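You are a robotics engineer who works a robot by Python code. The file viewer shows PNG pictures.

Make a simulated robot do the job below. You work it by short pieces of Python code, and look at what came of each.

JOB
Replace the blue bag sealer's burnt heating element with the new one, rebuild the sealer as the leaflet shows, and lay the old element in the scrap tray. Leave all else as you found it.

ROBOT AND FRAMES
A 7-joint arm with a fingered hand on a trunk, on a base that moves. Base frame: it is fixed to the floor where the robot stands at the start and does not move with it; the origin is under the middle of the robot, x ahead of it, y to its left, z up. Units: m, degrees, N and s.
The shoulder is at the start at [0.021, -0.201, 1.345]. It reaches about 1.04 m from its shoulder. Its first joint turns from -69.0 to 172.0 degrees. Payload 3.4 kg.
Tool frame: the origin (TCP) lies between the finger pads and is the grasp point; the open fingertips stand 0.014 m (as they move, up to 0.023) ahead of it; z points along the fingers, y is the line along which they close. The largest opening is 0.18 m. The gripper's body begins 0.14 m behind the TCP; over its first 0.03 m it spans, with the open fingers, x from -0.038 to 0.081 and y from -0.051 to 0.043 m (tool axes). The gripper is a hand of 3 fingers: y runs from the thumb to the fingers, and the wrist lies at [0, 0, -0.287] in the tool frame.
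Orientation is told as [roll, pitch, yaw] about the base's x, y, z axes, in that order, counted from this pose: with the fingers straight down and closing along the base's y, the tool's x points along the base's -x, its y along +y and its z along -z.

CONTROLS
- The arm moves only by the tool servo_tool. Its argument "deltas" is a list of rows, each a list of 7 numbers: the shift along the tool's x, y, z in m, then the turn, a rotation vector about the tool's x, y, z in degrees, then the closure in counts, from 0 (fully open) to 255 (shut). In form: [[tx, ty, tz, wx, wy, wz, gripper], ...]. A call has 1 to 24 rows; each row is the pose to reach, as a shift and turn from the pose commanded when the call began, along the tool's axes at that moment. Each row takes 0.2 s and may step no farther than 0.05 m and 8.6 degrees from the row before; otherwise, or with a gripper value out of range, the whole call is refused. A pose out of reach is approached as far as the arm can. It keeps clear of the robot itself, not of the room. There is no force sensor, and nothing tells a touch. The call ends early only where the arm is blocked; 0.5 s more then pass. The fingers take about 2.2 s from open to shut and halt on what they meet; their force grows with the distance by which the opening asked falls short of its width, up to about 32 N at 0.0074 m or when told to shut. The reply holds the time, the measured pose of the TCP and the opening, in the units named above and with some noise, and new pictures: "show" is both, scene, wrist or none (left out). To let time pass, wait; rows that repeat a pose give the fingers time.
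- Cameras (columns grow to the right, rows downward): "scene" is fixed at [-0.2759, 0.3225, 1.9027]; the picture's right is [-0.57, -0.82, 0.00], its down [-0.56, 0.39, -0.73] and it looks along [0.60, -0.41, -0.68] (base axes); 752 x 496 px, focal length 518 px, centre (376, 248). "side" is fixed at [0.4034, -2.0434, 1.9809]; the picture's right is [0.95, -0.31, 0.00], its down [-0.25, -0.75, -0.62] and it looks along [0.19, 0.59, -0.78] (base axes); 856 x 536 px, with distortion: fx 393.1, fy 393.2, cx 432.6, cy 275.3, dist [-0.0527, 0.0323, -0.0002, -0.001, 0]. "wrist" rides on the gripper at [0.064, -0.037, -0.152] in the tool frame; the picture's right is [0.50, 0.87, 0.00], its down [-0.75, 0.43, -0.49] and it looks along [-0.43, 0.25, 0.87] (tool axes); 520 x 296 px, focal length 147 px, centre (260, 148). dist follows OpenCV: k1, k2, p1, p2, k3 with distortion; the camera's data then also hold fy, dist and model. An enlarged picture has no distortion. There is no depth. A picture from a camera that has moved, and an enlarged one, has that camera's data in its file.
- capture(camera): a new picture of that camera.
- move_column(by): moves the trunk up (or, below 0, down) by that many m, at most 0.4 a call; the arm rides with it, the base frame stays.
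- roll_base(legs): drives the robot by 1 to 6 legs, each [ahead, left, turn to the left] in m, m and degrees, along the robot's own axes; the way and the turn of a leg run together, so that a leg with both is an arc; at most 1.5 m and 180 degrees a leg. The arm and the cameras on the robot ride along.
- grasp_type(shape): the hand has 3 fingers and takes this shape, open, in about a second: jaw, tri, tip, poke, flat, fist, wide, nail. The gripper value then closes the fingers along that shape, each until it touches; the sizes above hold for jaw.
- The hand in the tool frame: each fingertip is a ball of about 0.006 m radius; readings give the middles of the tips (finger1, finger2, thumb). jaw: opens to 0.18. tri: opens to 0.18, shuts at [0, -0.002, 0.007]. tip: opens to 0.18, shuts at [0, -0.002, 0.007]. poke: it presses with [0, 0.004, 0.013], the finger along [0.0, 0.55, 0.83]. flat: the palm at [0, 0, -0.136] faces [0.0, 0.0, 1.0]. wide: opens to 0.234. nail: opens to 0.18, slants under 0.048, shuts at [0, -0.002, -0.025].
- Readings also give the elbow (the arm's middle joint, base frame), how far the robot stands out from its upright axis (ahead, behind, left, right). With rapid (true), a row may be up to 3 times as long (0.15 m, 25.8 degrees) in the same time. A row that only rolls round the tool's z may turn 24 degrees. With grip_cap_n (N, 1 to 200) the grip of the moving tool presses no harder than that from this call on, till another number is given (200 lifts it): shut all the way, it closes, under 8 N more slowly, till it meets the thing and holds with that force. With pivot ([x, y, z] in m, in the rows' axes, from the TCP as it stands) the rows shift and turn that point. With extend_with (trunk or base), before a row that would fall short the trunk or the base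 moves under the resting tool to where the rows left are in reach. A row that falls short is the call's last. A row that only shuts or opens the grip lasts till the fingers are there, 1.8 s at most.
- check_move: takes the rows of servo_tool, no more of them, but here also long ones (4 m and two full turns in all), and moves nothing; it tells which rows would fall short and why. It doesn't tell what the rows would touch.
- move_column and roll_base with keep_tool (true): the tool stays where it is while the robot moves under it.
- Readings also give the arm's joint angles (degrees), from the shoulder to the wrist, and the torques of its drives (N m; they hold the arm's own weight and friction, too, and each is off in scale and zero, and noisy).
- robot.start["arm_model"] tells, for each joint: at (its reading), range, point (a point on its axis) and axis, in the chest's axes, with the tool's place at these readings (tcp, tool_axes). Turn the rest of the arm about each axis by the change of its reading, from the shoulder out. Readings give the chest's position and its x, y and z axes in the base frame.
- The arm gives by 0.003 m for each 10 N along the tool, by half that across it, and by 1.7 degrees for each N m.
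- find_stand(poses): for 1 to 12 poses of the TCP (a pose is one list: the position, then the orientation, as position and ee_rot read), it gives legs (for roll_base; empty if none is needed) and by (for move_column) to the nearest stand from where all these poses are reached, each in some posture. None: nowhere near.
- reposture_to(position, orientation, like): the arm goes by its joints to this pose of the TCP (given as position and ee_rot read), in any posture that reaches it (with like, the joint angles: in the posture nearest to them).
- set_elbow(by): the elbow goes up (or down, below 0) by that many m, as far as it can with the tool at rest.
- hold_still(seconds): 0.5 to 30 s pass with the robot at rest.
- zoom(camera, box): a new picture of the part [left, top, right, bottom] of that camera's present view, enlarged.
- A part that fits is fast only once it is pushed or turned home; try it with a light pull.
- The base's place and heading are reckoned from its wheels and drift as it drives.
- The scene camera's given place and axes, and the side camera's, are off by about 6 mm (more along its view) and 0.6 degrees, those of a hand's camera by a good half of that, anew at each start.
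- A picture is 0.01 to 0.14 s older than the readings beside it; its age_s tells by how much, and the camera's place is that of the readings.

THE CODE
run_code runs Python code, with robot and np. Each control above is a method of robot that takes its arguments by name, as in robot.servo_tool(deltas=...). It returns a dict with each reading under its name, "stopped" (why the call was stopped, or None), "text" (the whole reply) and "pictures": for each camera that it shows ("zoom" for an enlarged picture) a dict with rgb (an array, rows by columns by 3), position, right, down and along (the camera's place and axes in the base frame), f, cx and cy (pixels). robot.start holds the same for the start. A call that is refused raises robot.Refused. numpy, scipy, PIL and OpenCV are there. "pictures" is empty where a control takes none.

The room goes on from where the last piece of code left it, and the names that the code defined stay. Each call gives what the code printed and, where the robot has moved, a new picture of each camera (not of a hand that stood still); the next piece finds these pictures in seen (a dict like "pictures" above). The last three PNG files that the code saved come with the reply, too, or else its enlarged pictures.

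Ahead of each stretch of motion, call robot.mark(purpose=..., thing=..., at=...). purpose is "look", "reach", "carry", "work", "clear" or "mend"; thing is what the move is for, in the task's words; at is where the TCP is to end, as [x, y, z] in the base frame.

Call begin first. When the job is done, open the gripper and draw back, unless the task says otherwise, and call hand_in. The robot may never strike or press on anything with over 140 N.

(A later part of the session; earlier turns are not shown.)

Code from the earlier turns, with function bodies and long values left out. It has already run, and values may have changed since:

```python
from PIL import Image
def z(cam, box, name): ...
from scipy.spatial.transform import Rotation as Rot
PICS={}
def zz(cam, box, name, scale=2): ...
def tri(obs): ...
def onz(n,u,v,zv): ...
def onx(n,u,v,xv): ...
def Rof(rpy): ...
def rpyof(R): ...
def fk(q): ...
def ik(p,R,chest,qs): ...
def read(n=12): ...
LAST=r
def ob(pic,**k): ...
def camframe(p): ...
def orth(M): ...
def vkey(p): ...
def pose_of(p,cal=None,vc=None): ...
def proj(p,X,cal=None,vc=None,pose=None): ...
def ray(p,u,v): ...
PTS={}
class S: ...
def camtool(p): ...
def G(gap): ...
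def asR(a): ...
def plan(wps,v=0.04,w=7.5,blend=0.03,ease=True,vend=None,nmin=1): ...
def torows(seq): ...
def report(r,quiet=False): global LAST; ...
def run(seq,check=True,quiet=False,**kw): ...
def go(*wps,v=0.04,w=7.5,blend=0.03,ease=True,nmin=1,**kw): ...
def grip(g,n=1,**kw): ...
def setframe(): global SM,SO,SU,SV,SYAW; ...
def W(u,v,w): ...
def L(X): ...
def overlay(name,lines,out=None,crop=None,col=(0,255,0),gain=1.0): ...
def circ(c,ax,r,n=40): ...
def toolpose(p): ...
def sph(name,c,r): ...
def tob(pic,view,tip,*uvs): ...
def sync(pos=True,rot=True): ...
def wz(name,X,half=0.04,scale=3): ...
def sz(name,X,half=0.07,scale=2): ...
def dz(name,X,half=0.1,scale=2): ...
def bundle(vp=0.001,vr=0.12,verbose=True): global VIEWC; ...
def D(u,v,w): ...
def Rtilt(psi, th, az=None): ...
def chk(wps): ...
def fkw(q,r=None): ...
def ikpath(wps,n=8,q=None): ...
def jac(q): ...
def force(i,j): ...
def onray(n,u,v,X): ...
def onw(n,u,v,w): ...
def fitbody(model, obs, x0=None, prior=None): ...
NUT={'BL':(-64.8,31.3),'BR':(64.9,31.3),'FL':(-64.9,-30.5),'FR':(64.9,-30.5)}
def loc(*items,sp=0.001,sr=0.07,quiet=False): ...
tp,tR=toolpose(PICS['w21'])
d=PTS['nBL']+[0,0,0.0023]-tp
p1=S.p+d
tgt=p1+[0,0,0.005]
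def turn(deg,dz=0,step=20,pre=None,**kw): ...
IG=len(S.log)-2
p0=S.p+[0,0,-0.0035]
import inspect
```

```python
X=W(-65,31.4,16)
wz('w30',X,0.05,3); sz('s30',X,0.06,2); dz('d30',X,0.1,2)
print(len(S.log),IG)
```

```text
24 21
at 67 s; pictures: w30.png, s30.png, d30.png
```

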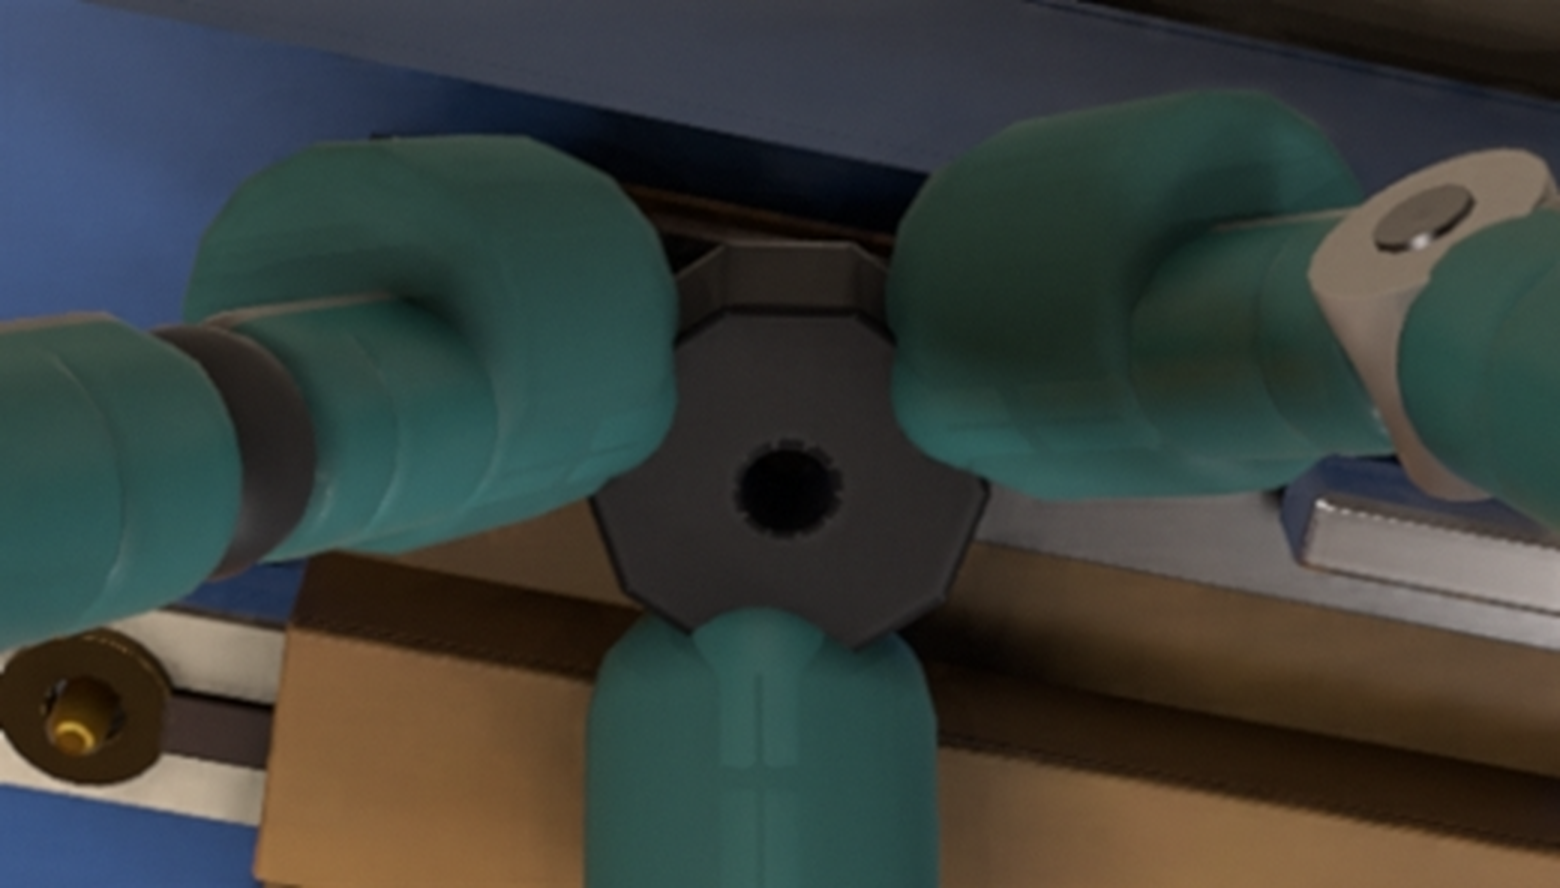

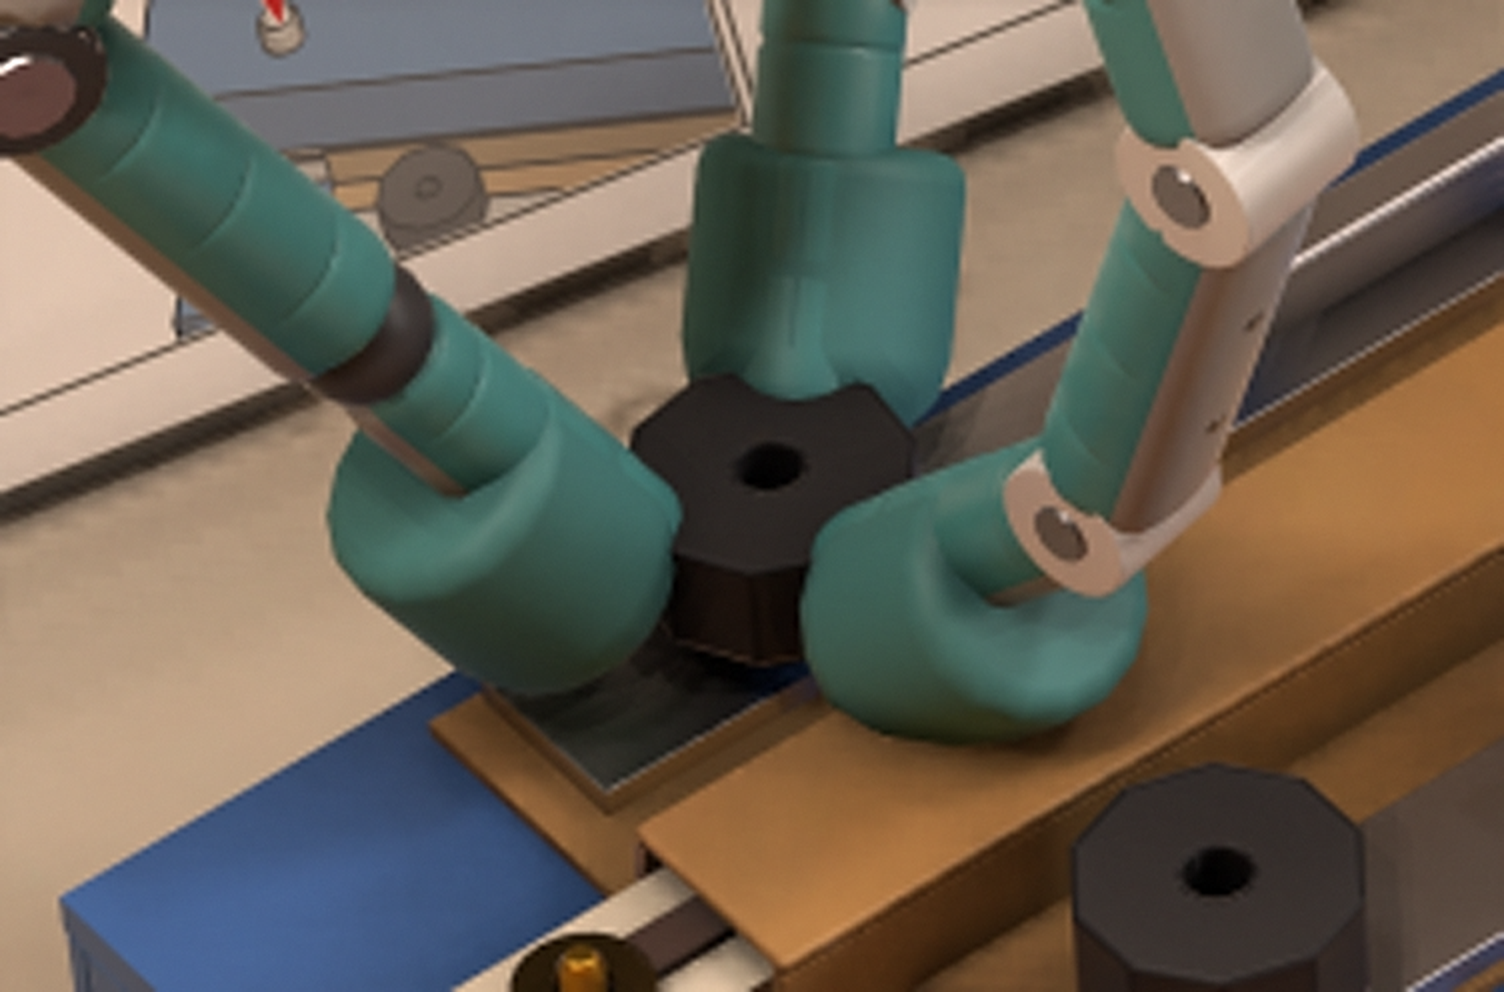

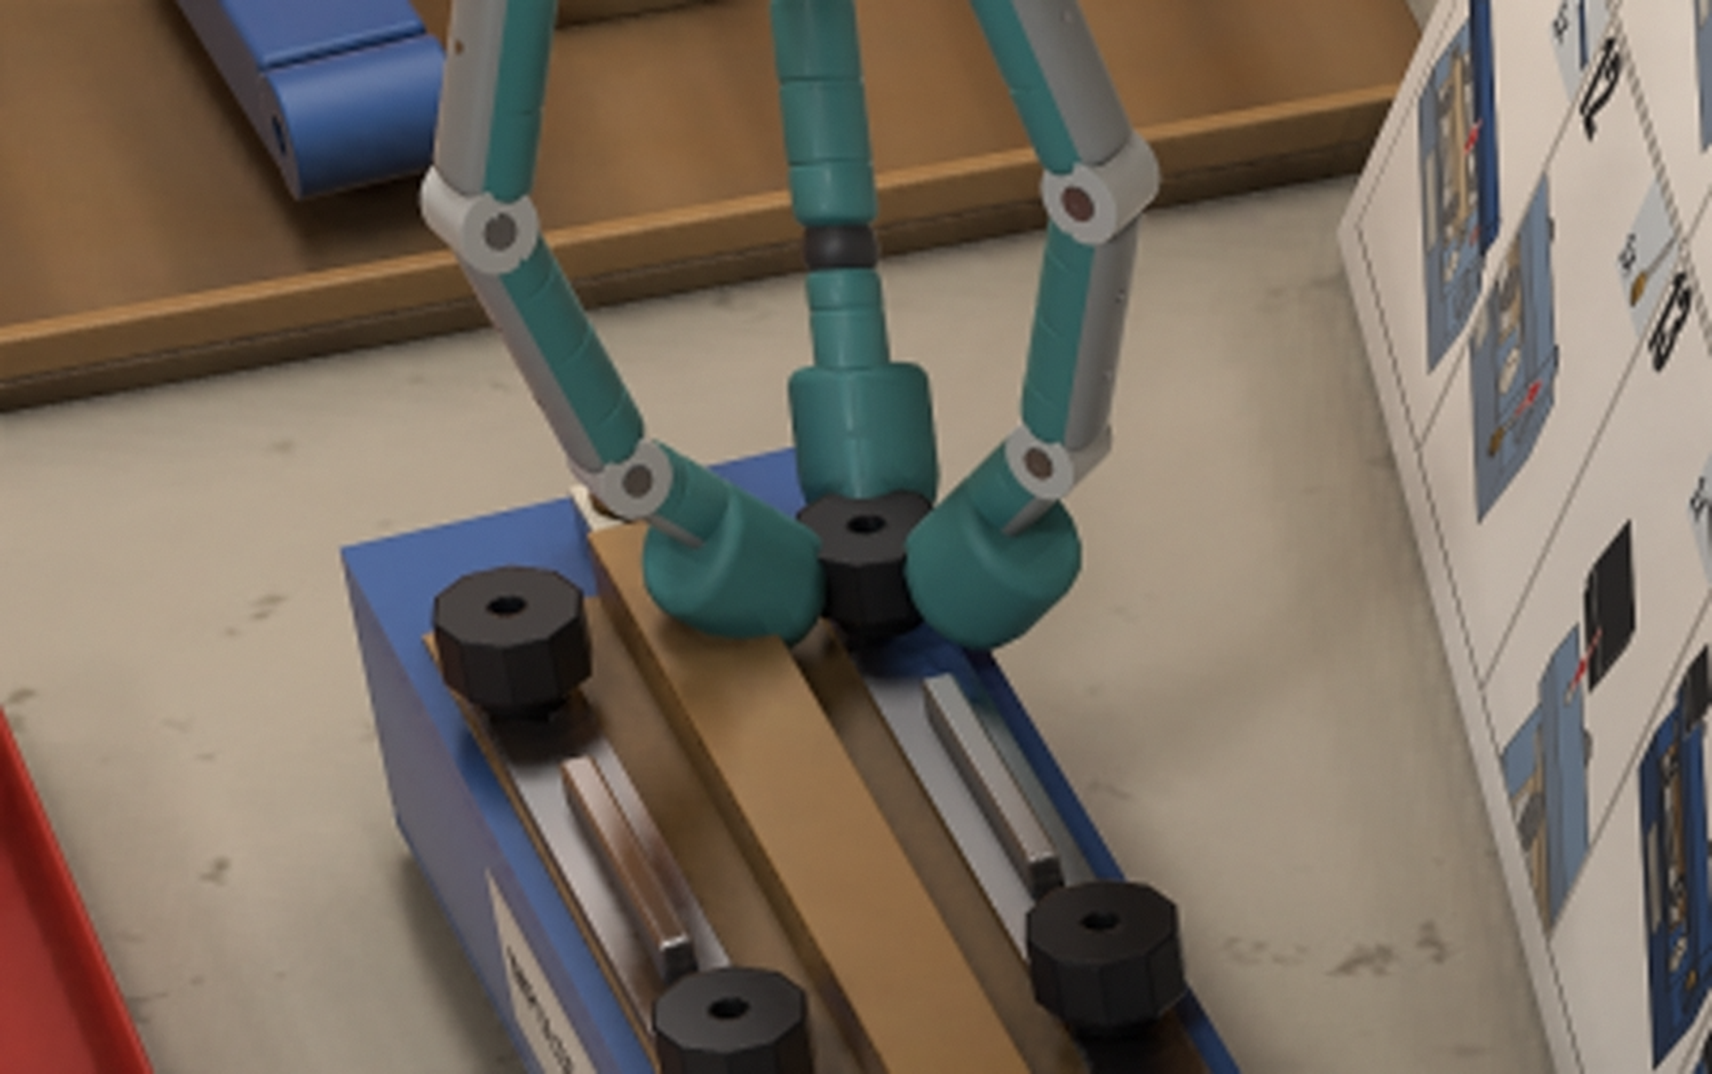

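```python
for i in range(18,24): print(i,[np.round(x,4) if not isinstance(x,(str,type(None))) else x for x in S.log[i]])
print(list(PICS.keys()))
print({k:L(v).round(1) for k,v in PTS.items()})
```

```text
18 [array([0.52  , 0.285 , 0.8625]), array([[ 0.069 , -0.9976,  0.0095],
       [-0.9965, -0.0694, -0.0457],
       [ 0.0463, -0.0063, -0.9989]]), array([0.5181, 0.2856, 0.8631]), array([-0.3,  2.9, 94. ]), array([0.518 , 0.285 , 0.8629]), array([[ 0.0685, -0.9976,  0.0103],
       [-0.9965, -0.0689, -0.0479],
       [ 0.0485, -0.007 , -0.9988]]), array([  93.2,   16.2, -108.7,   91.2,  -90.2,   74.4,   71. ]), array([21.26,  0.  ,  8.91,  0.05,  0.55, -0.25, -0.12]), array([[ 0.0026,  0.0056,  0.007 ],
       [-0.0033,  0.007 ,  0.0016],
       [ 0.0002, -0.0321,  0.0053]])]
19 [array([0.52  , 0.285 , 0.9125]), array([[ 0.069 , -0.9976,  0.0095],
       [-0.9965, -0.0694, -0.0457],
       [ 0.0463, -0.0063, -0.9989]]), array([0.5177, 0.2871, 0.9105]), array([-0.4,  2.8, 94. ]), array([0.5185, 0.2855, 0.9114]), array([[ 0.0696, -0.9975,  0.0103],
       [-0.9965, -0.07  , -0.0457],
       [ 0.0463, -0.0071, -0.9989]]), array([  96.8,   17.3, -106. ,   93.1,  -87.1,   77.8,   71. ]), array([22.33,  0.81,  9.36,  0.45,  0.99,  0.21, -0.03]), array([[ 0.0331,  0.0189,  0.0069],
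       [-0.0319,  0.0191,  0.0075],
       [ 0.0002, -0.0389,  0.0064]])]
20 [array([ 0.6042, -0.1417,  0.9095]), array([[ 0.0952, -0.9955,  0.    ],
       [-0.9955, -0.0952, -0.    ],
       [ 0.    ,  0.    , -1.    ]]), array([ 0.6041, -0.1403,  0.9086]), array([ 0.3,  0. , 95.6]), array([ 0.6036, -0.1417,  0.9084]), array([[ 0.099 , -0.9951, -0.006 ],
       [-0.9951, -0.099 , -0.0004],
       [-0.0002,  0.006 , -1.    ]]), array([  98.3,   61.8, -109.6,   81.6,  -85.1,   77.2,   13.2]), array([17.77, -1.74,  9.23, -0.11,  0.86, -0.01, -0.11]), array([[ 0.0209,  0.0123,  0.0067],
       [-0.0199,  0.0126,  0.0068],
       [-0.0004, -0.0234,  0.0084]])]
21 [array([ 0.605 , -0.1412,  0.9099]), array([[ 0.0952, -0.9955,  0.    ],
       [-0.9955, -0.0952, -0.    ],
       [ 0.    ,  0.    , -1.    ]]), array([ 0.6062, -0.1398,  0.9081]), array([ 0.3,  0.1, 95.8]), array([ 0.6046, -0.1411,  0.9086]), array([[ 0.0991, -0.9951, -0.006 ],
       [-0.9951, -0.0991, -0.001 ],
       [ 0.0004,  0.0061, -1.    ]]), array([  98.2,   61.6, -109.6,   81.6,  -85.1,   77.3,   13.3]), array([18.15, -1.47,  9.24,  0.4 ,  0.97,  0.29, -0.04]), array([[ 0.0143,  0.0081,  0.0071],
       [-0.0138,  0.008 ,  0.0074],
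       [ 0.0003, -0.0173,  0.0075]])]
22 [array([ 0.605 , -0.1412,  0.9149]), array([[ 0.0952, -0.9955,  0.    ],
       [-0.9955, -0.0952, -0.    ],
       [ 0.    ,  0.    , -1.    ]]), array([ 0.6052, -0.1399,  0.9112]), array([ 0.4,  0. , 95.7]), array([ 0.6035, -0.1399,  0.9104]), array([[ 0.0987, -0.9951, -0.008 ],
       [-0.9951, -0.0987, -0.0006],
       [-0.0002,  0.008 , -1.    ]]), array([  98.5,   61.8, -109.4,   82. ,  -85.1,   77.6,   13.4]), array([23.27, -0.49, 12.39,  0.04,  1.25,  0.31, -0.04]), array([[ 0.0143,  0.0081,  0.0071],
       [-0.0138,  0.008 ,  0.0074],
       [-0.0003, -0.0159,  0.0082]])]
23 [array([ 0.605 , -0.1412,  0.9114]), array([[ 0.9762, -0.2171,  0.    ],
       [-0.2171, -0.9762,  0.    ],
       [ 0.    ,  0.    , -1.    ]]), array([ 0.6042, -0.1386,  0.9083]), array([  0.2,  -0.3, 168. ]), array([ 0.6038, -0.1405,  0.9091]), array([[ 0.9782, -0.2074, -0.0038],
       [-0.2074, -0.9783, -0.0019],
       [-0.0034,  0.0027, -1.    ]]), array([  97.3,   62. , -107.8,   82.1,  -85.9,   78.1,  -58.7]), array([19.65, -1.05, 10.67, -0.74,  0.59, -0.28, -0.08]), array([[ 0.0123,  0.0075,  0.0064],
       [-0.0122,  0.0059,  0.0058],
       [-0.0001, -0.0138,  0.0061]])]
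['a1', 'a2', 'a3', 'b1', 'b2', 'b3', 'c1', 'c2', 'c3', 'd1', 'd2', 'd3', 'e1', 'e2', 'e3', 'w1a', 'w1b', 'w1c', 'w2a', 'w2b', 's2', 'w2c', 's2b', 'w3', 's3', 'w3b', 'w4', 's4', 'd4', 'w5', 's5', 'd5', 'w5b', 'w5c', 'w6', 's6', 'w7', 's7', 'w8', 's8', 'd8', 'w9', 'd9', 'w9b', 'w9c', 'w10', 'w11', 'w12', 's12', 'w12b', 'w13', 's13', 's14', 'd14', 'w14', 'w15', 's15', 's15b', 's16', 'd16', 's17', 'd17', 's18', 'd18', 's19', 'd19', 's20', 'd20', 'w20a', 'w20b', 'w21', 's21', 'w22', 's22', 'w23', 's23', 'w30', 's30', 'd30']
{'nFL': array([-65. , -30.4,  21.1]), 'nFR': array([ 65. , -30.6,  21. ]), 'cFLt': array([-129.8,  -45.2,    0. ]), 'cBLt': array([-129.7,   46.4,   -0.2]), 'cFLb': array([-129.2,  -44.8,  -50.2]), 'labLt': array([-45.2, -45.6, -11.3]), 'labLb': array([-45. , -45.9, -39.4]), 'labRt': array([ 65.1, -45.6, -11.7]), 'labRb': array([ 64.9, -45.9, -39.5]), 'covFL': array([-94.7, -40.6,   1.9]), 'covFR': array([ 94.8, -40.7,   1.7]), 'cFRt': array([194.3, -44.8,  -0. ]), 'cFRb': array([194.3, -45.1, -50.8]), 'seamt': array([150.5, -45.3,   0.3]), 'dialm': array([125.9, -35. ,  18.8]), 'pinend': array([174.9, -33.3,  32.3]), 'e1': array([-609.6,  250.9,  -49.2]), 'e2': array([-529.3,   50.3,  -48.6]), 'r1a': array([-445.9,  204.9,  -43.3]), 'r1b': array([-453.3,  111.1,  -42.4]), 'r2a': array([-645.4,  219. ,  -43.1]), 'r2b': array([-652. ,  125.6,  -42.2]), 'r3a': array([-528.1,  -30.1,  -41.5]), 'r3b': array([-539.2, -173.1,  -41.9]), 'r4a': array([-627.8,  -23.1,  -41.4]), 'r4b': array([-639. , -165.9,  -42. ]), 'g1a': array([-408.8, -138.6,  -40.7]), 'g2a': array([-409.3, -148.2,  -40.7]), 'g2b': array([-354.4, -152.1,  -40.3]), 'blk3': array([-379.2,   46.5,  -36.8]), 'blk2': array([-375.2,   88.6,  -40.4]), 'bFR': array([-307.9, -200. ,  -41.3]), 'nBL': array([-65.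 ,  31.5,  20.9]), 'hole': array([174.7, -21.7,  33.5]), 'ptip': array([175.1, -33.5,  32.5]), 'pend': array([176.4, -93.5,  32.4]), 'nBR': array([65. , 31.3, 21.4]), 'covBR': array([94.9, 41.3,  1.2]), 'covBL': array([-94.9,  41.5,   1.2])}
at 67 s; pictures: none, as the robot has not moved
```

View w22.png

```text
The path w22.png is not an absolute path, it should start with `/`. Maybe you meant /w22.png?
```

```python
import os
print(os.getcwd())
def side(names,out,gain=1.0,scale=1):
    ims=[np.clip((PICS[n]['rgb']/255.)**(1/gain)*255,0,255).astype(np.uint8) for n in names]
    h=max(i.shape[0] for i in ims)
    im=np.concatenate([np.pad(i,((0,h-i.shape[0]),(0,0),(0,0))) for i in ims],1)
    im=Image.fromarray(im); im=im.resize((int(im.width*scale),int(im.height*scale)),Image.LANCZOS); im.save(out+'.png')
side(['w22','w23'],'cmp1',1.8,1.7); side(['s22','s23'],'cmp2',1.8,1.2)
```

```text
/workdir/runs/start0
at 67 s; pictures: cmp1.png, cmp2.png
```

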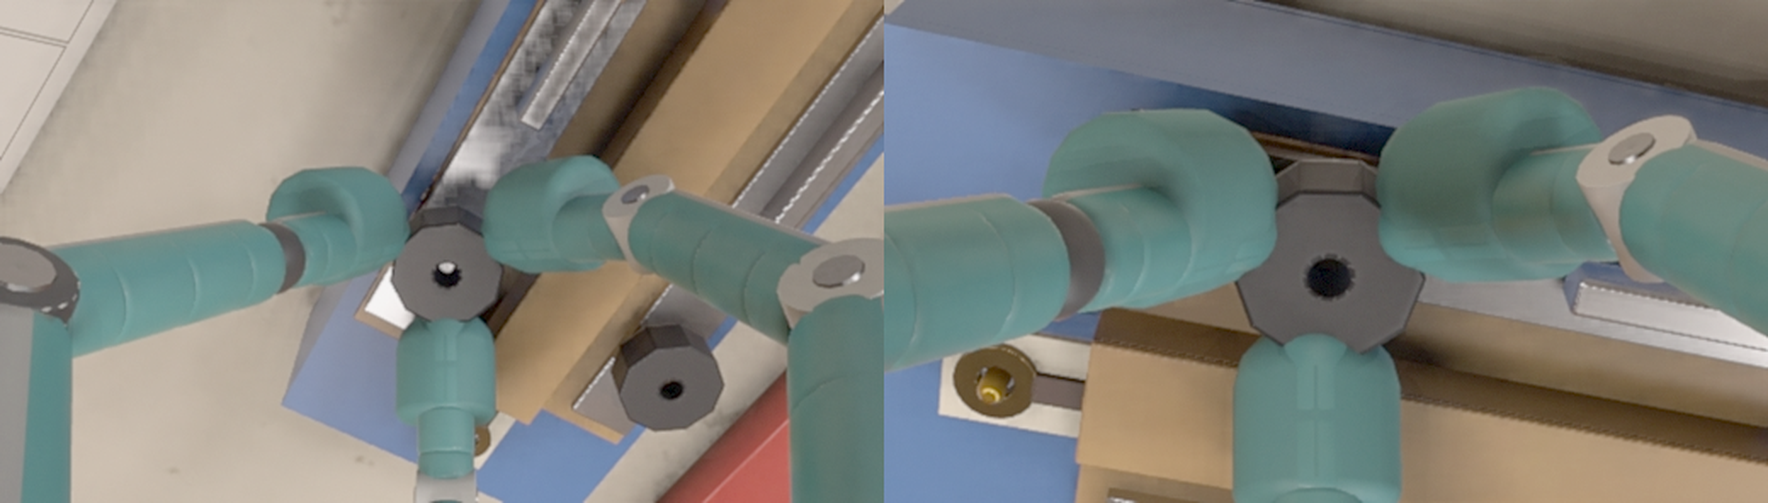

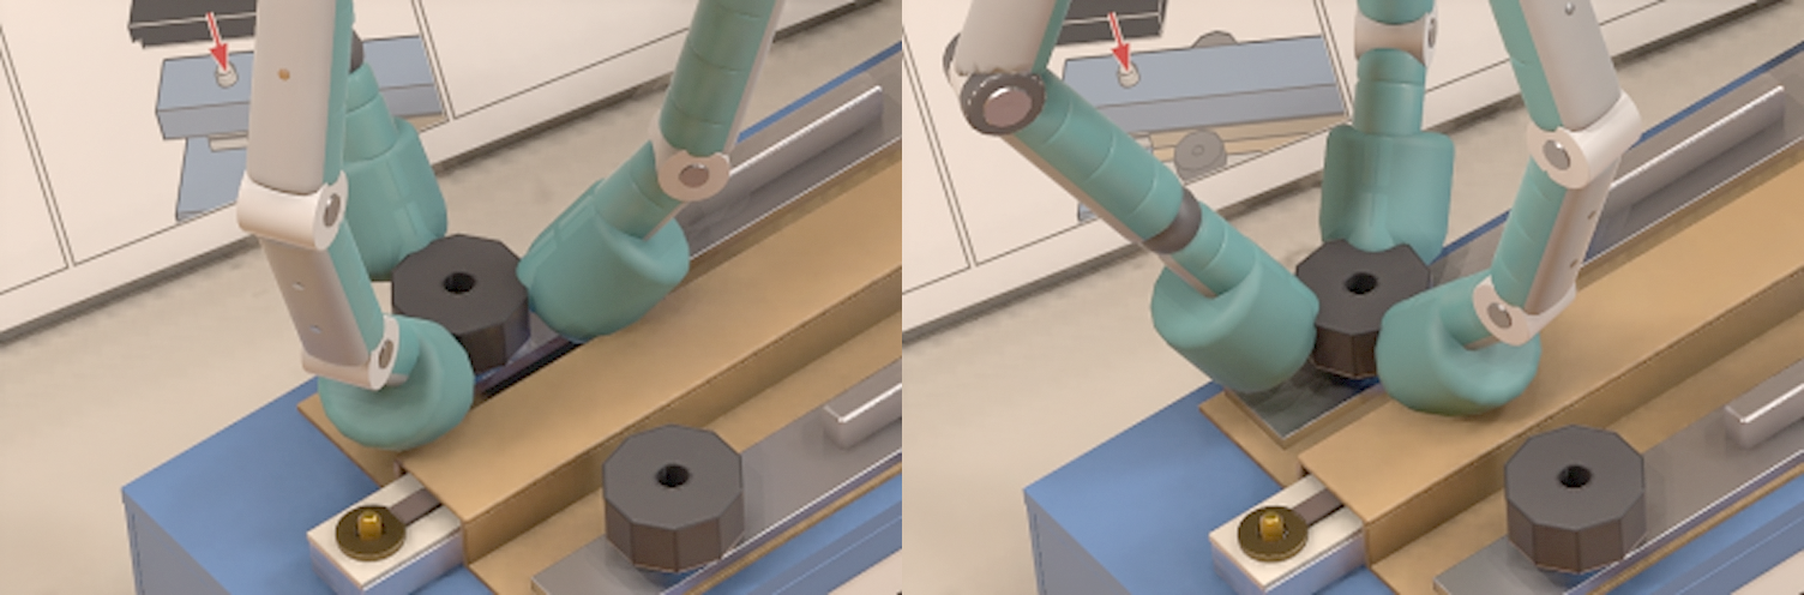

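```python
robot.mark(purpose='work',thing='back-left nut',at=[float(x) for x in S.p+[0,0,0.001]])
turn(100,dz=0.001,step=20)
print(force(IG,-1))
X=W(-65,31.4,16)
wz('w31',X,0.05,3); sz('s31',X,0.06,2)
```

```text
t 68.2 stop None | cmd [ 0.605  -0.1412  0.9124] [  0.    0.  -92.5] | read-cmd [-0.7 -0.1 -2.2] cam-cmd [-1.7 -1.4 -3.6] [-0.15  0.37  0.35]
  gap 0.0212 tips [[13.4, 5.8, 6.2], [-10.6, 6.1, 6.3], [-0.4, -13.5, 5.8]] q [96.6, 61.9, -107.1, 81.6, -86.1, 78.5, -158.9] tq [20.52, -3.0, 11.07, 0.17, 1.53, -0.88, -0.09]
(array([-1.7,  3.7,  2. ]), array([ 0.09,  0.16, -0.42, -0.3 ,  0.14, -0.03, -0.05]))
at 68 s; pictures: scene, wrist, side, w31.png, s31.png
```

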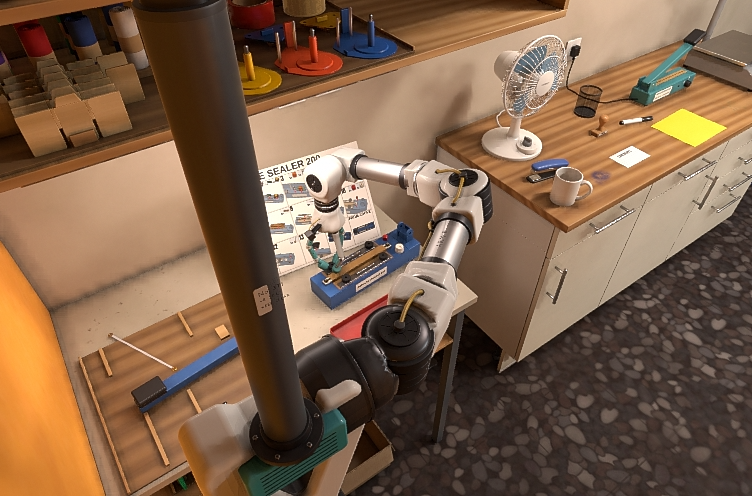

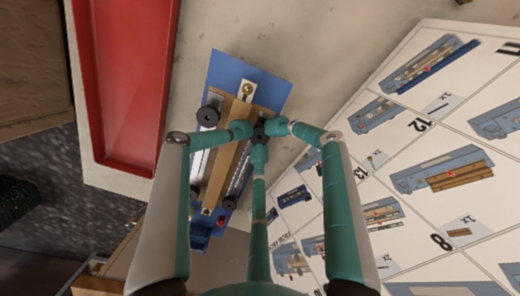

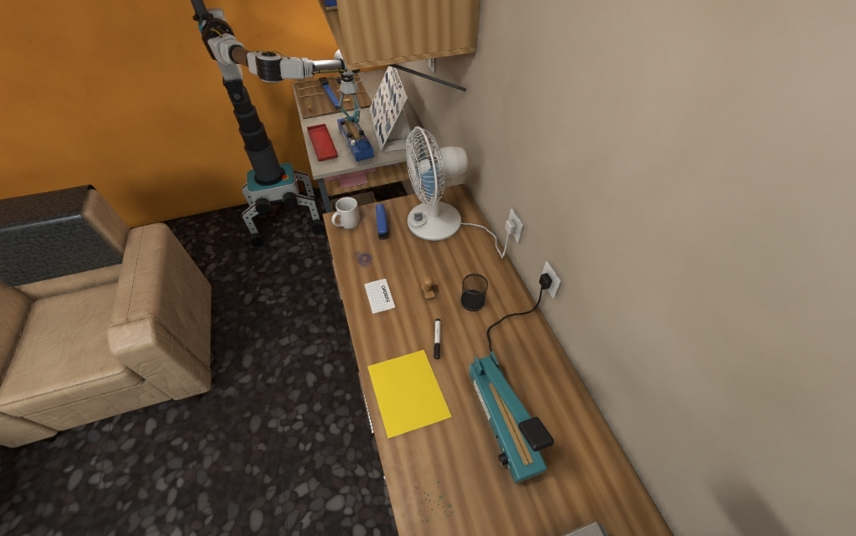

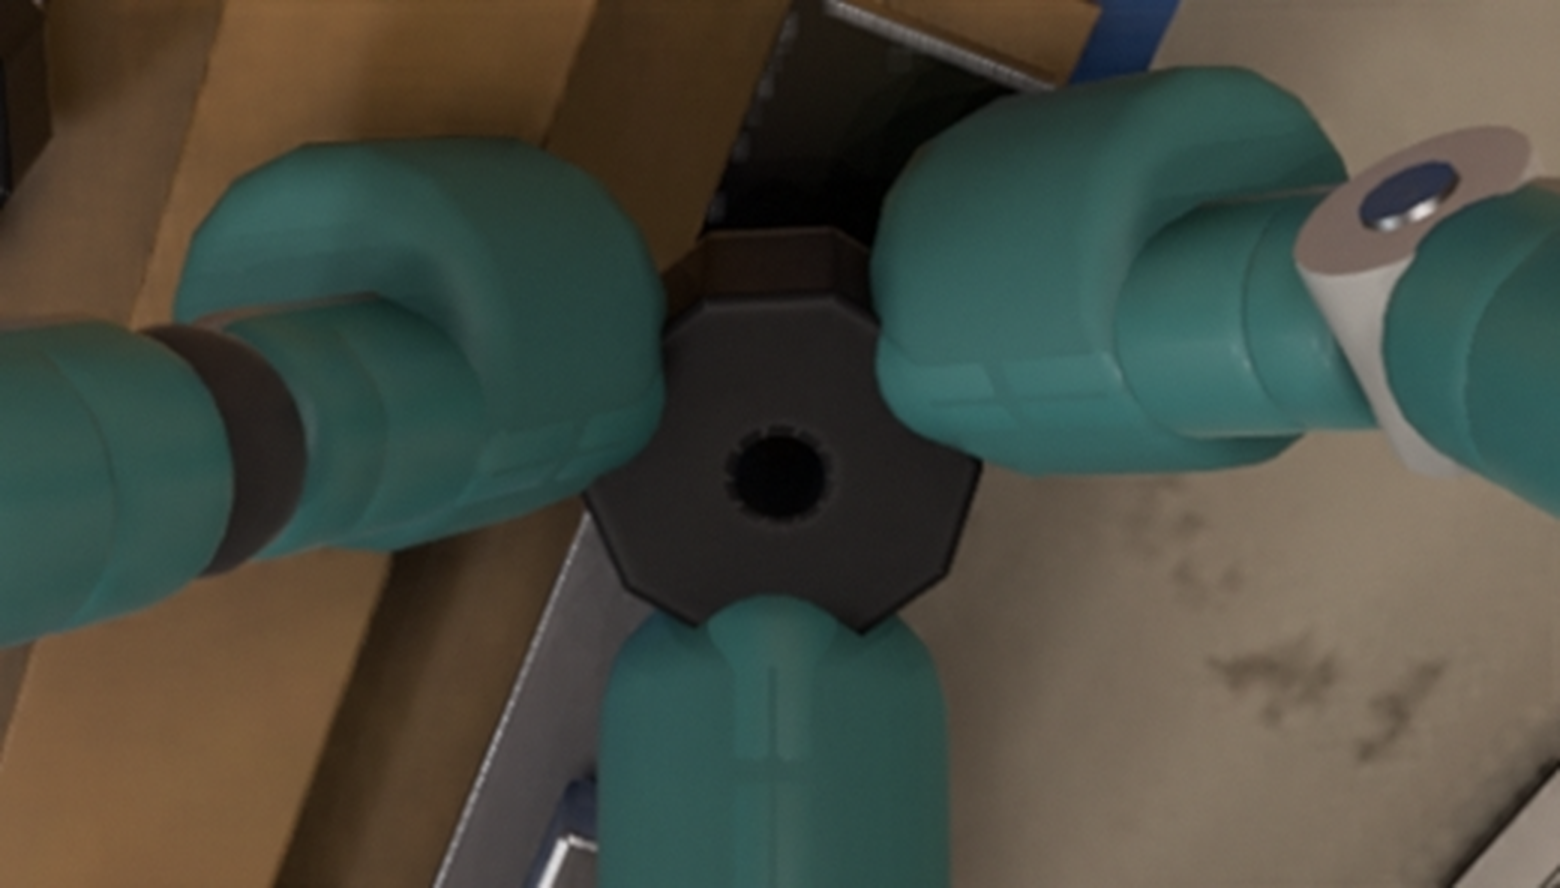

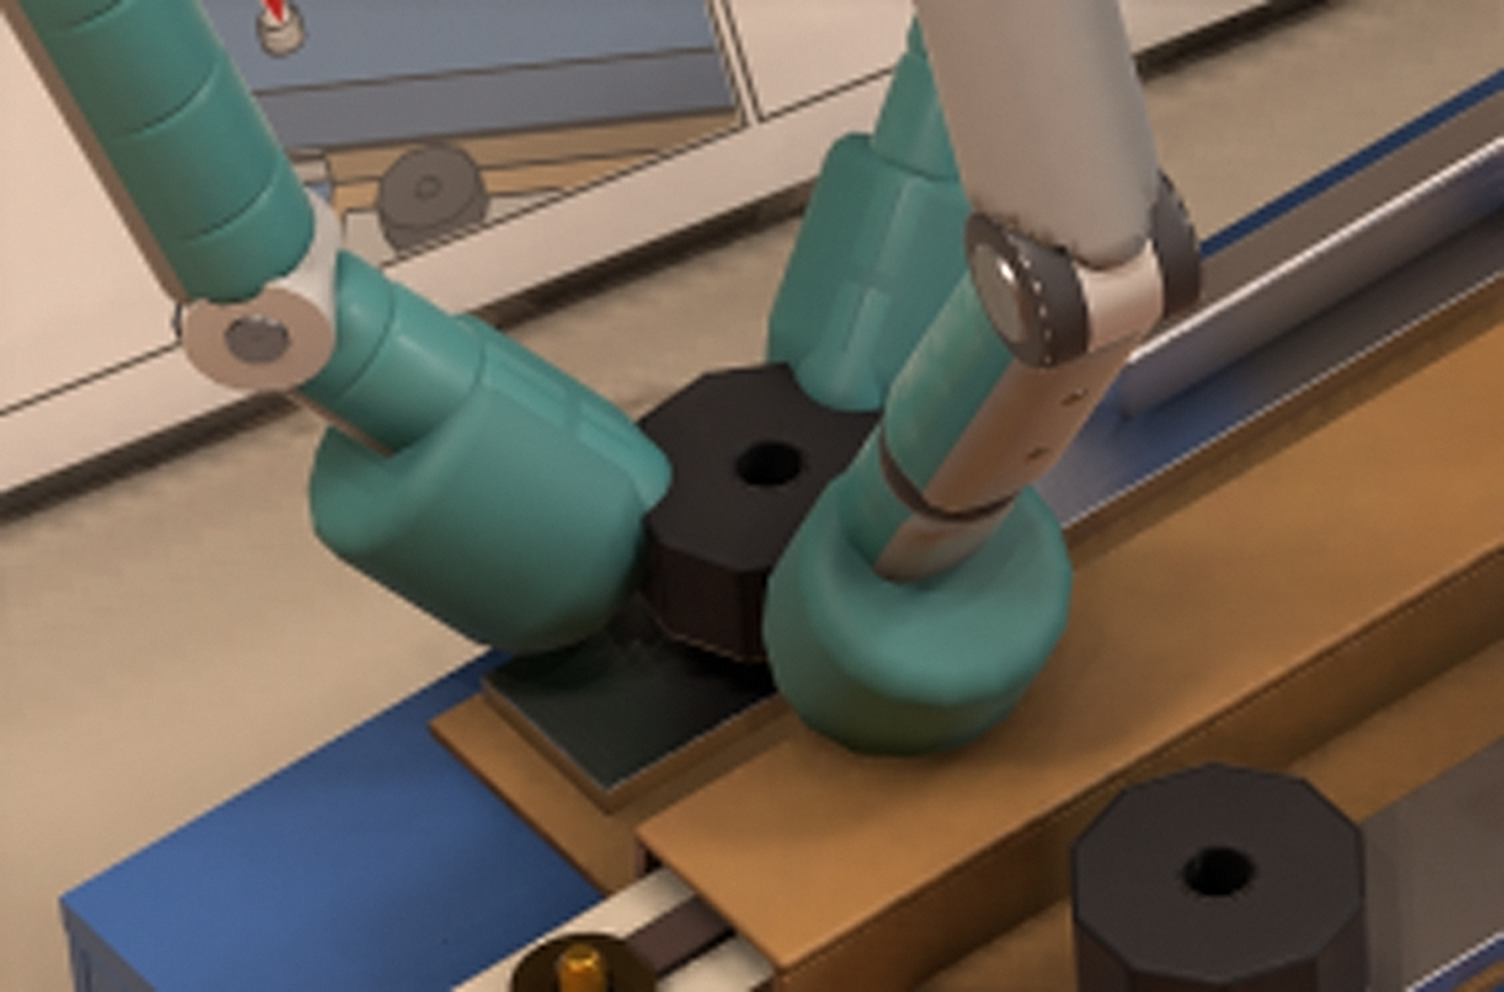

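```python
from scipy import ndimage as ndi
def holec(name,X,rad=0.005):
    p=PICS[name];sc=p['scale'];uv=proj(name,X)/sc
    g=p['rgb'].astype(float).mean(2)
    dist=np.linalg.norm(X-p['position']);r=rad/dist*p['f']
    yy,xx=np.mgrid[:g.shape[0],:g.shape[1]]
    c=uv.copy()
    for it in range(4):
        m=((xx+.5-c[0])**2+((yy+.5-c[1])/0.72)**2)<r*r
        ring=m&(((xx+.5-c[0])**2+((yy+.5-c[1])/0.72)**2)>(0.8*r)**2)
        bg=np.median(g[ring]);lo=np.percentile(g[m],5)
        wgt=np.clip((bg-g)/(bg-lo)-0.3,0,0.4)*m
        c=np.array([(wgt*(xx+.5)).sum(),(wgt*(yy+.5)).sum()])/wgt.sum()
    return c*sc
for n in ['s21','s22','s23','s30','s31']:
    out=[]
    for k,X in (('BL',W(-65,31.4,21.2)),('FL',W(-65,-30.5,21.2))):
        try:
            c=holec(n,X);out.append((k,c.round(1),L(onw(n,*c,21.2)).round(2)))
        except Exception as e: out.append((k,str(e)))
    print(n,out)
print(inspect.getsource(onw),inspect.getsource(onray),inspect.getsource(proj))
```

```text
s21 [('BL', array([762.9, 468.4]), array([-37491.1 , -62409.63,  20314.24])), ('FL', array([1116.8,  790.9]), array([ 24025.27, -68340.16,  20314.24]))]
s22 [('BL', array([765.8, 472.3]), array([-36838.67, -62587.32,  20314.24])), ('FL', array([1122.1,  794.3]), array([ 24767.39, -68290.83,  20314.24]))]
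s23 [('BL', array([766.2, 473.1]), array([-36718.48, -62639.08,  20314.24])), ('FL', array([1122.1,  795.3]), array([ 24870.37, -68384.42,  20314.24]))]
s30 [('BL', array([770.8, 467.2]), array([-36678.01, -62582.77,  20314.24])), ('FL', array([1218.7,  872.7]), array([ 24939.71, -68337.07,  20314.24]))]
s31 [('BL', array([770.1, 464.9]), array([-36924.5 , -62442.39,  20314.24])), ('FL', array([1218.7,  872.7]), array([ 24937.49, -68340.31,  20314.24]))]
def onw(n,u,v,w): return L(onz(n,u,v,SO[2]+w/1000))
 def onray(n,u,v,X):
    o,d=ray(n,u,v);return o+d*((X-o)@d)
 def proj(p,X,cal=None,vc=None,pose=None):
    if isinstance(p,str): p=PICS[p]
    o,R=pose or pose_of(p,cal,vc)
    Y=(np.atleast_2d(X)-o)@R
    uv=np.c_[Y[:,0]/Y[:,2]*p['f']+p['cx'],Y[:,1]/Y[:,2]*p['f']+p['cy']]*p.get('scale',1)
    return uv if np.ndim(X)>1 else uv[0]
at 68 s; pictures: none, as the robot has not moved
```

```python
def Rz(psi): return Rof([0,0,psi])
def rollseq(p0,p1,a0,a1,g,step=23.5):
    n=int(np.ceil(abs(a1-a0)/step))
    return [(p0+(p1-p0)*i/n,Rz(a0+(a1-a0)*i/n),g) for i in range(1,n+1)]
S.psi=267.463
def windback(xy,zg,psi1,gopen=G(33)):
    z0=S.p[2];pu=np.r_[xy,zg+0.0065]
    seq=[(np.r_[xy,max(z0,zg+0.002)+0.0012],Rz(S.psi),G(27)),(pu,Rz(S.psi+np.sign(psi1-S.psi)*2),gopen)]
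    seq+=rollseq(pu,pu,S.psi+np.sign(psi1-S.psi)*2,psi1,gopen)
    seq+=[(np.r_[xy,zg+0.002],Rz(psi1),G(29)),(np.r_[xy,zg],Rz(psi1),G(27)),(np.r_[xy,zg],Rz(psi1),255)]
    S.psi=psi1
    return seq
for n in ['s21','s31']:
    print(n,[onw(n,*holec(n,X),21.2).round(2) for X in (W(-65,31.4,21.2),W(-65,-30.5,21.2))])
xy=np.array([0.6044,-0.1414])
robot.mark(purpose='work',thing='back-left nut',at=[0.6044,-0.1414,0.9099])
run(windback(xy,0.9099,-35),grip_cap_n=16)
I2=len(S.log)-1
wz('w32',W(-65,31.4,16),0.05,3); sz('s32',W(-65,31.4,16),0.06,2)
print(holec('s32',W(-65,31.4,21.2)))
```

```text
s21 [array([-65.12,  31.17,  21.2 ]), array([-65.16, -30.63,  21.2 ])]
s31 [array([-65.1,  30.6,  21.2]), array([-65.08, -31.54,  21.2 ])]
CHECK: would fall short: row 10, 11, 12, 13, 14, 15, 16, 17, 18 (row 10: joint 7 at its end (1 is at the shoulder); short by 0.001 m and 160.0 degrees; another posture of the arm reaches the last pose; with extend_with the robot looks for a place from which the rows are in reach)
fingertips at the last pose, as now bent (base frame): [[0.597, -0.127, 0.903], [0.618, -0.14, 0.903], [0.597, -0.151, 0.903]]
Traceback (most recent call last):
  File "code66", line 18, in <module>
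    run(windback(xy,0.9099,-35),grip_cap_n=16)
    ~~~^^^^^^^^^^^^^^^^^^^^^^^^^^^^^^^^^^^^^^^
  File "code17", line 67, in run
    print('CHECK:',c); raise RuntimeError('not in reach')
                       ^^^^^^^^^^^^^^^^^^^^^^^^^^^^^^^^^^
RuntimeError: not in reach
at 68 s; pictures: scene, wrist, side
```

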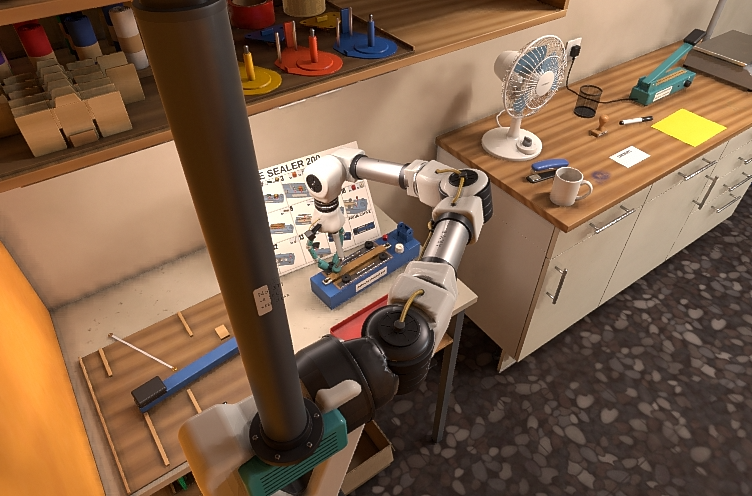

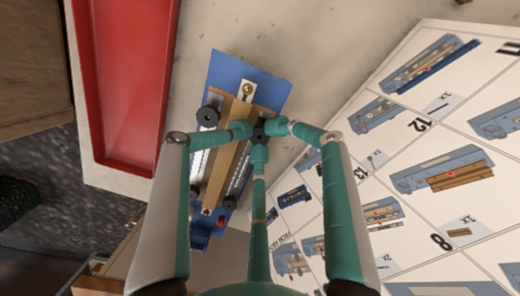

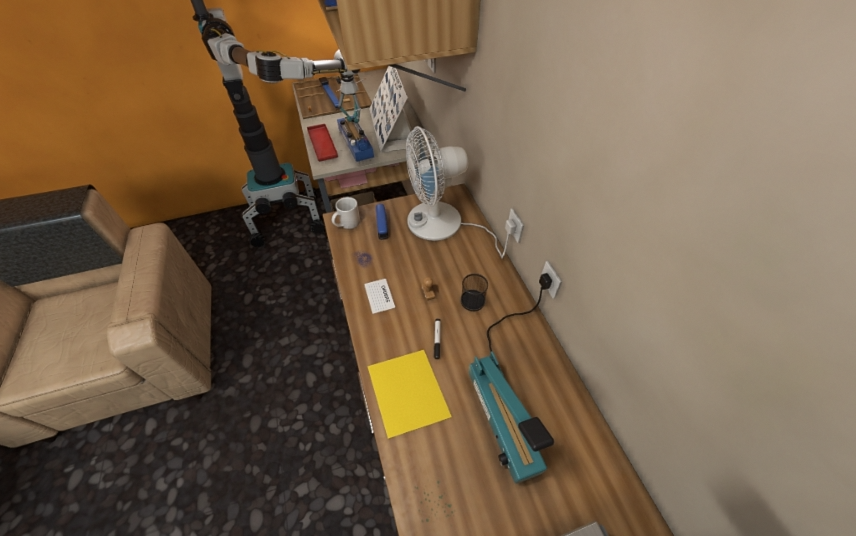

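```python
def torows(seq):
    rows=[];prev=np.zeros(3)
    for p,R,g in seq:
        rv=Rot.from_matrix(S.R.T@R).as_rotvec();a=np.linalg.norm(rv)
        if a>1e-6:
            c=[rv*(1+2*np.pi*k/a) for k in (-2,-1,0,1)]
            rv=min(c,key=lambda x:np.linalg.norm(x-prev))
        prev=rv
        rows.append([float(x) for x in np.r_[S.R.T@(p-S.p),np.degrees(rv)]]+[int(round(g))])
    return rows
S.psi=267.463
xy=W(-65,30.5,0)[:2];print(xy)
seq=windback(xy,0.9099,-35)
print(np.round(torows(seq),4))
print(robot.check_move(deltas=torows(seq))['text'])
```

```text
[ 0.6035 -0.1413]
[[ -0.0002  -0.0015  -0.0012   0.       0.       0.       0.    ]
 [ -0.0002  -0.0015  -0.004    0.       0.       2.       0.    ]
 [ -0.0002  -0.0015  -0.004    0.       0.      25.1126   0.    ]
 [ -0.0002  -0.0015  -0.004    0.       0.      48.2251   0.    ]
 [ -0.0002  -0.0015  -0.004    0.       0.      71.3376   0.    ]
 [ -0.0002  -0.0015  -0.004    0.       0.      94.4502   0.    ]
 [ -0.0002  -0.0015  -0.004    0.       0.     117.5627   0.    ]
 [ -0.0002  -0.0015  -0.004    0.       0.     140.6753   0.    ]
 [ -0.0002  -0.0015  -0.004    0.       0.     163.7878   0.    ]
 [ -0.0002  -0.0015  -0.004    0.       0.     186.9003   0.    ]
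 [ -0.0002  -0.0015  -0.004    0.       0.     210.0129   0.    ]
 [ -0.0002  -0.0015  -0.004    0.       0.     233.1254   0.    ]
 [ -0.0002  -0.0015  -0.004    0.       0.     256.238    0.    ]
 [ -0.0002  -0.0015  -0.004   -0.      -0.     279.3505   0.    ]
 [ -0.0002  -0.0015  -0.004   -0.      -0.     302.463    0.    ]
 [ -0.0002  -0.0015   0.0005  -0.      -0.     302.463    0.    ]
 [ -0.0002  -0.0015   0.0025  -0.      -0.     302.463    0.    ]
 [ -0.0002  -0.0015   0.0025  -0.      -0.     302.463  255.    ]]
every row is in reach
fingertips at the last pose, as now bent (base frame): [[0.596, -0.126, 0.903], [0.617, -0.14, 0.903], [0.596, -0.151, 0.903]]
at 68 s; pictures: scene, wrist, side
```

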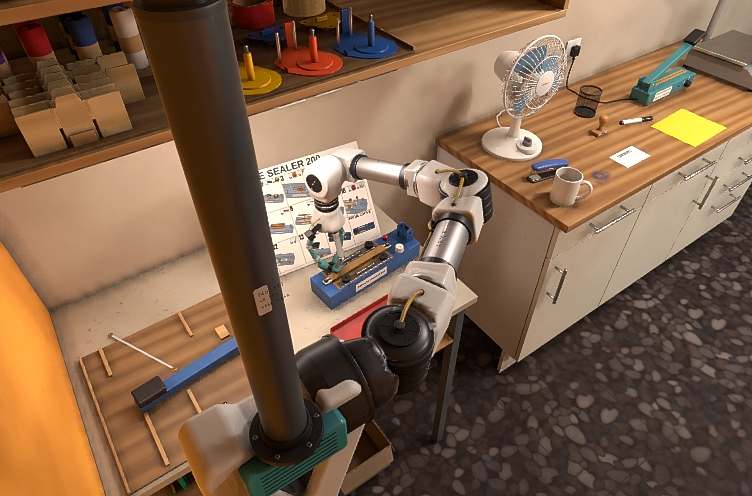

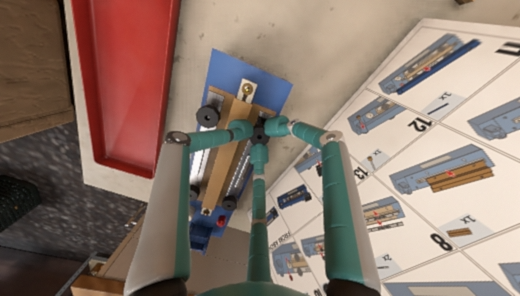

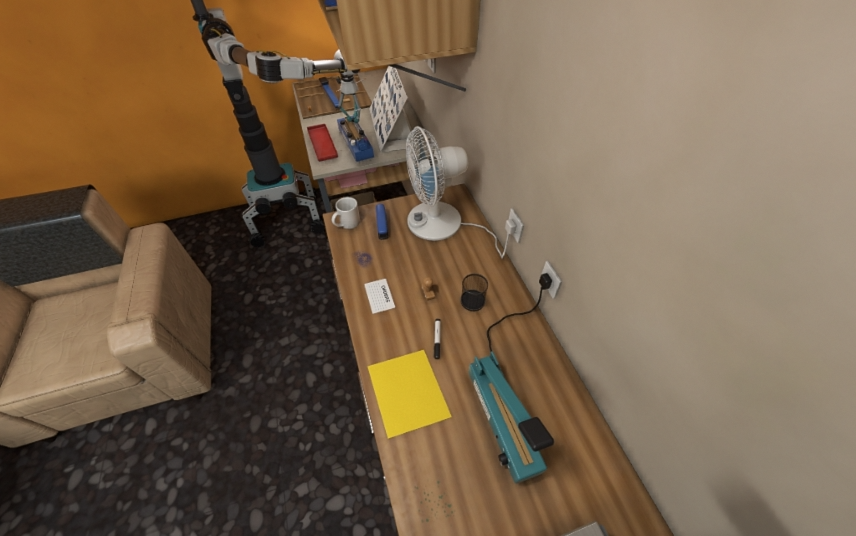

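```python
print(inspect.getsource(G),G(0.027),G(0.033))
def windback(xy,zg,psi1):
    z0=S.p[2];pu=np.r_[xy,zg+0.0065];sg=np.sign(psi1-S.psi)
    seq=[(np.r_[xy,max(z0,zg+0.002)+0.0012],Rz(S.psi),G(0.027)),(pu,Rz(S.psi+sg*2),G(0.033))]
    seq+=rollseq(pu,pu,S.psi+sg*2,psi1,G(0.033))
    seq+=[(np.r_[xy,zg+0.002],Rz(psi1),G(0.028)),(np.r_[xy,zg],Rz(psi1),G(0.028)),(np.r_[xy,zg],Rz(psi1),255)]
    return seq
S.psi=267.463
xy=W(-65,30.7,0)[:2]+[0.0003,0]
seq=windback(xy,0.9099,-35)
assert all(g>150 for p,R,g in seq)
robot.mark(purpose='work',thing='back-left nut',at=[float(xy[0]),float(xy[1]),0.9099])
run(seq,grip_cap_n=16); S.psi=-35
I2=len(S.log)-1
wz('w32',W(-65,31.4,16),0.05,3); sz('s32',W(-65,31.4,16),0.06,2)
print(holec('s32',W(-65,31.4,21.2)),holec('s32',W(-65,-30.5,21.2)))
```

```text
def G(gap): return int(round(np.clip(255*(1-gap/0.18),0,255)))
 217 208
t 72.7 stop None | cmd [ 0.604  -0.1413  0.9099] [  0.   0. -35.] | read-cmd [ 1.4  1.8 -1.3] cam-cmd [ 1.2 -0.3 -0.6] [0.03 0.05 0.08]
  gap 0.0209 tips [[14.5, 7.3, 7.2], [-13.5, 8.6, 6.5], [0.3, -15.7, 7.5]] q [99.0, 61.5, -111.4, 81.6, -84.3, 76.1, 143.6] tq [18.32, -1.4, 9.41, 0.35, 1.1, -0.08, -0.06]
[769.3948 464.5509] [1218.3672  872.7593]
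at 73 s; pictures: scene, wrist, side, w32.png, s32.png
```

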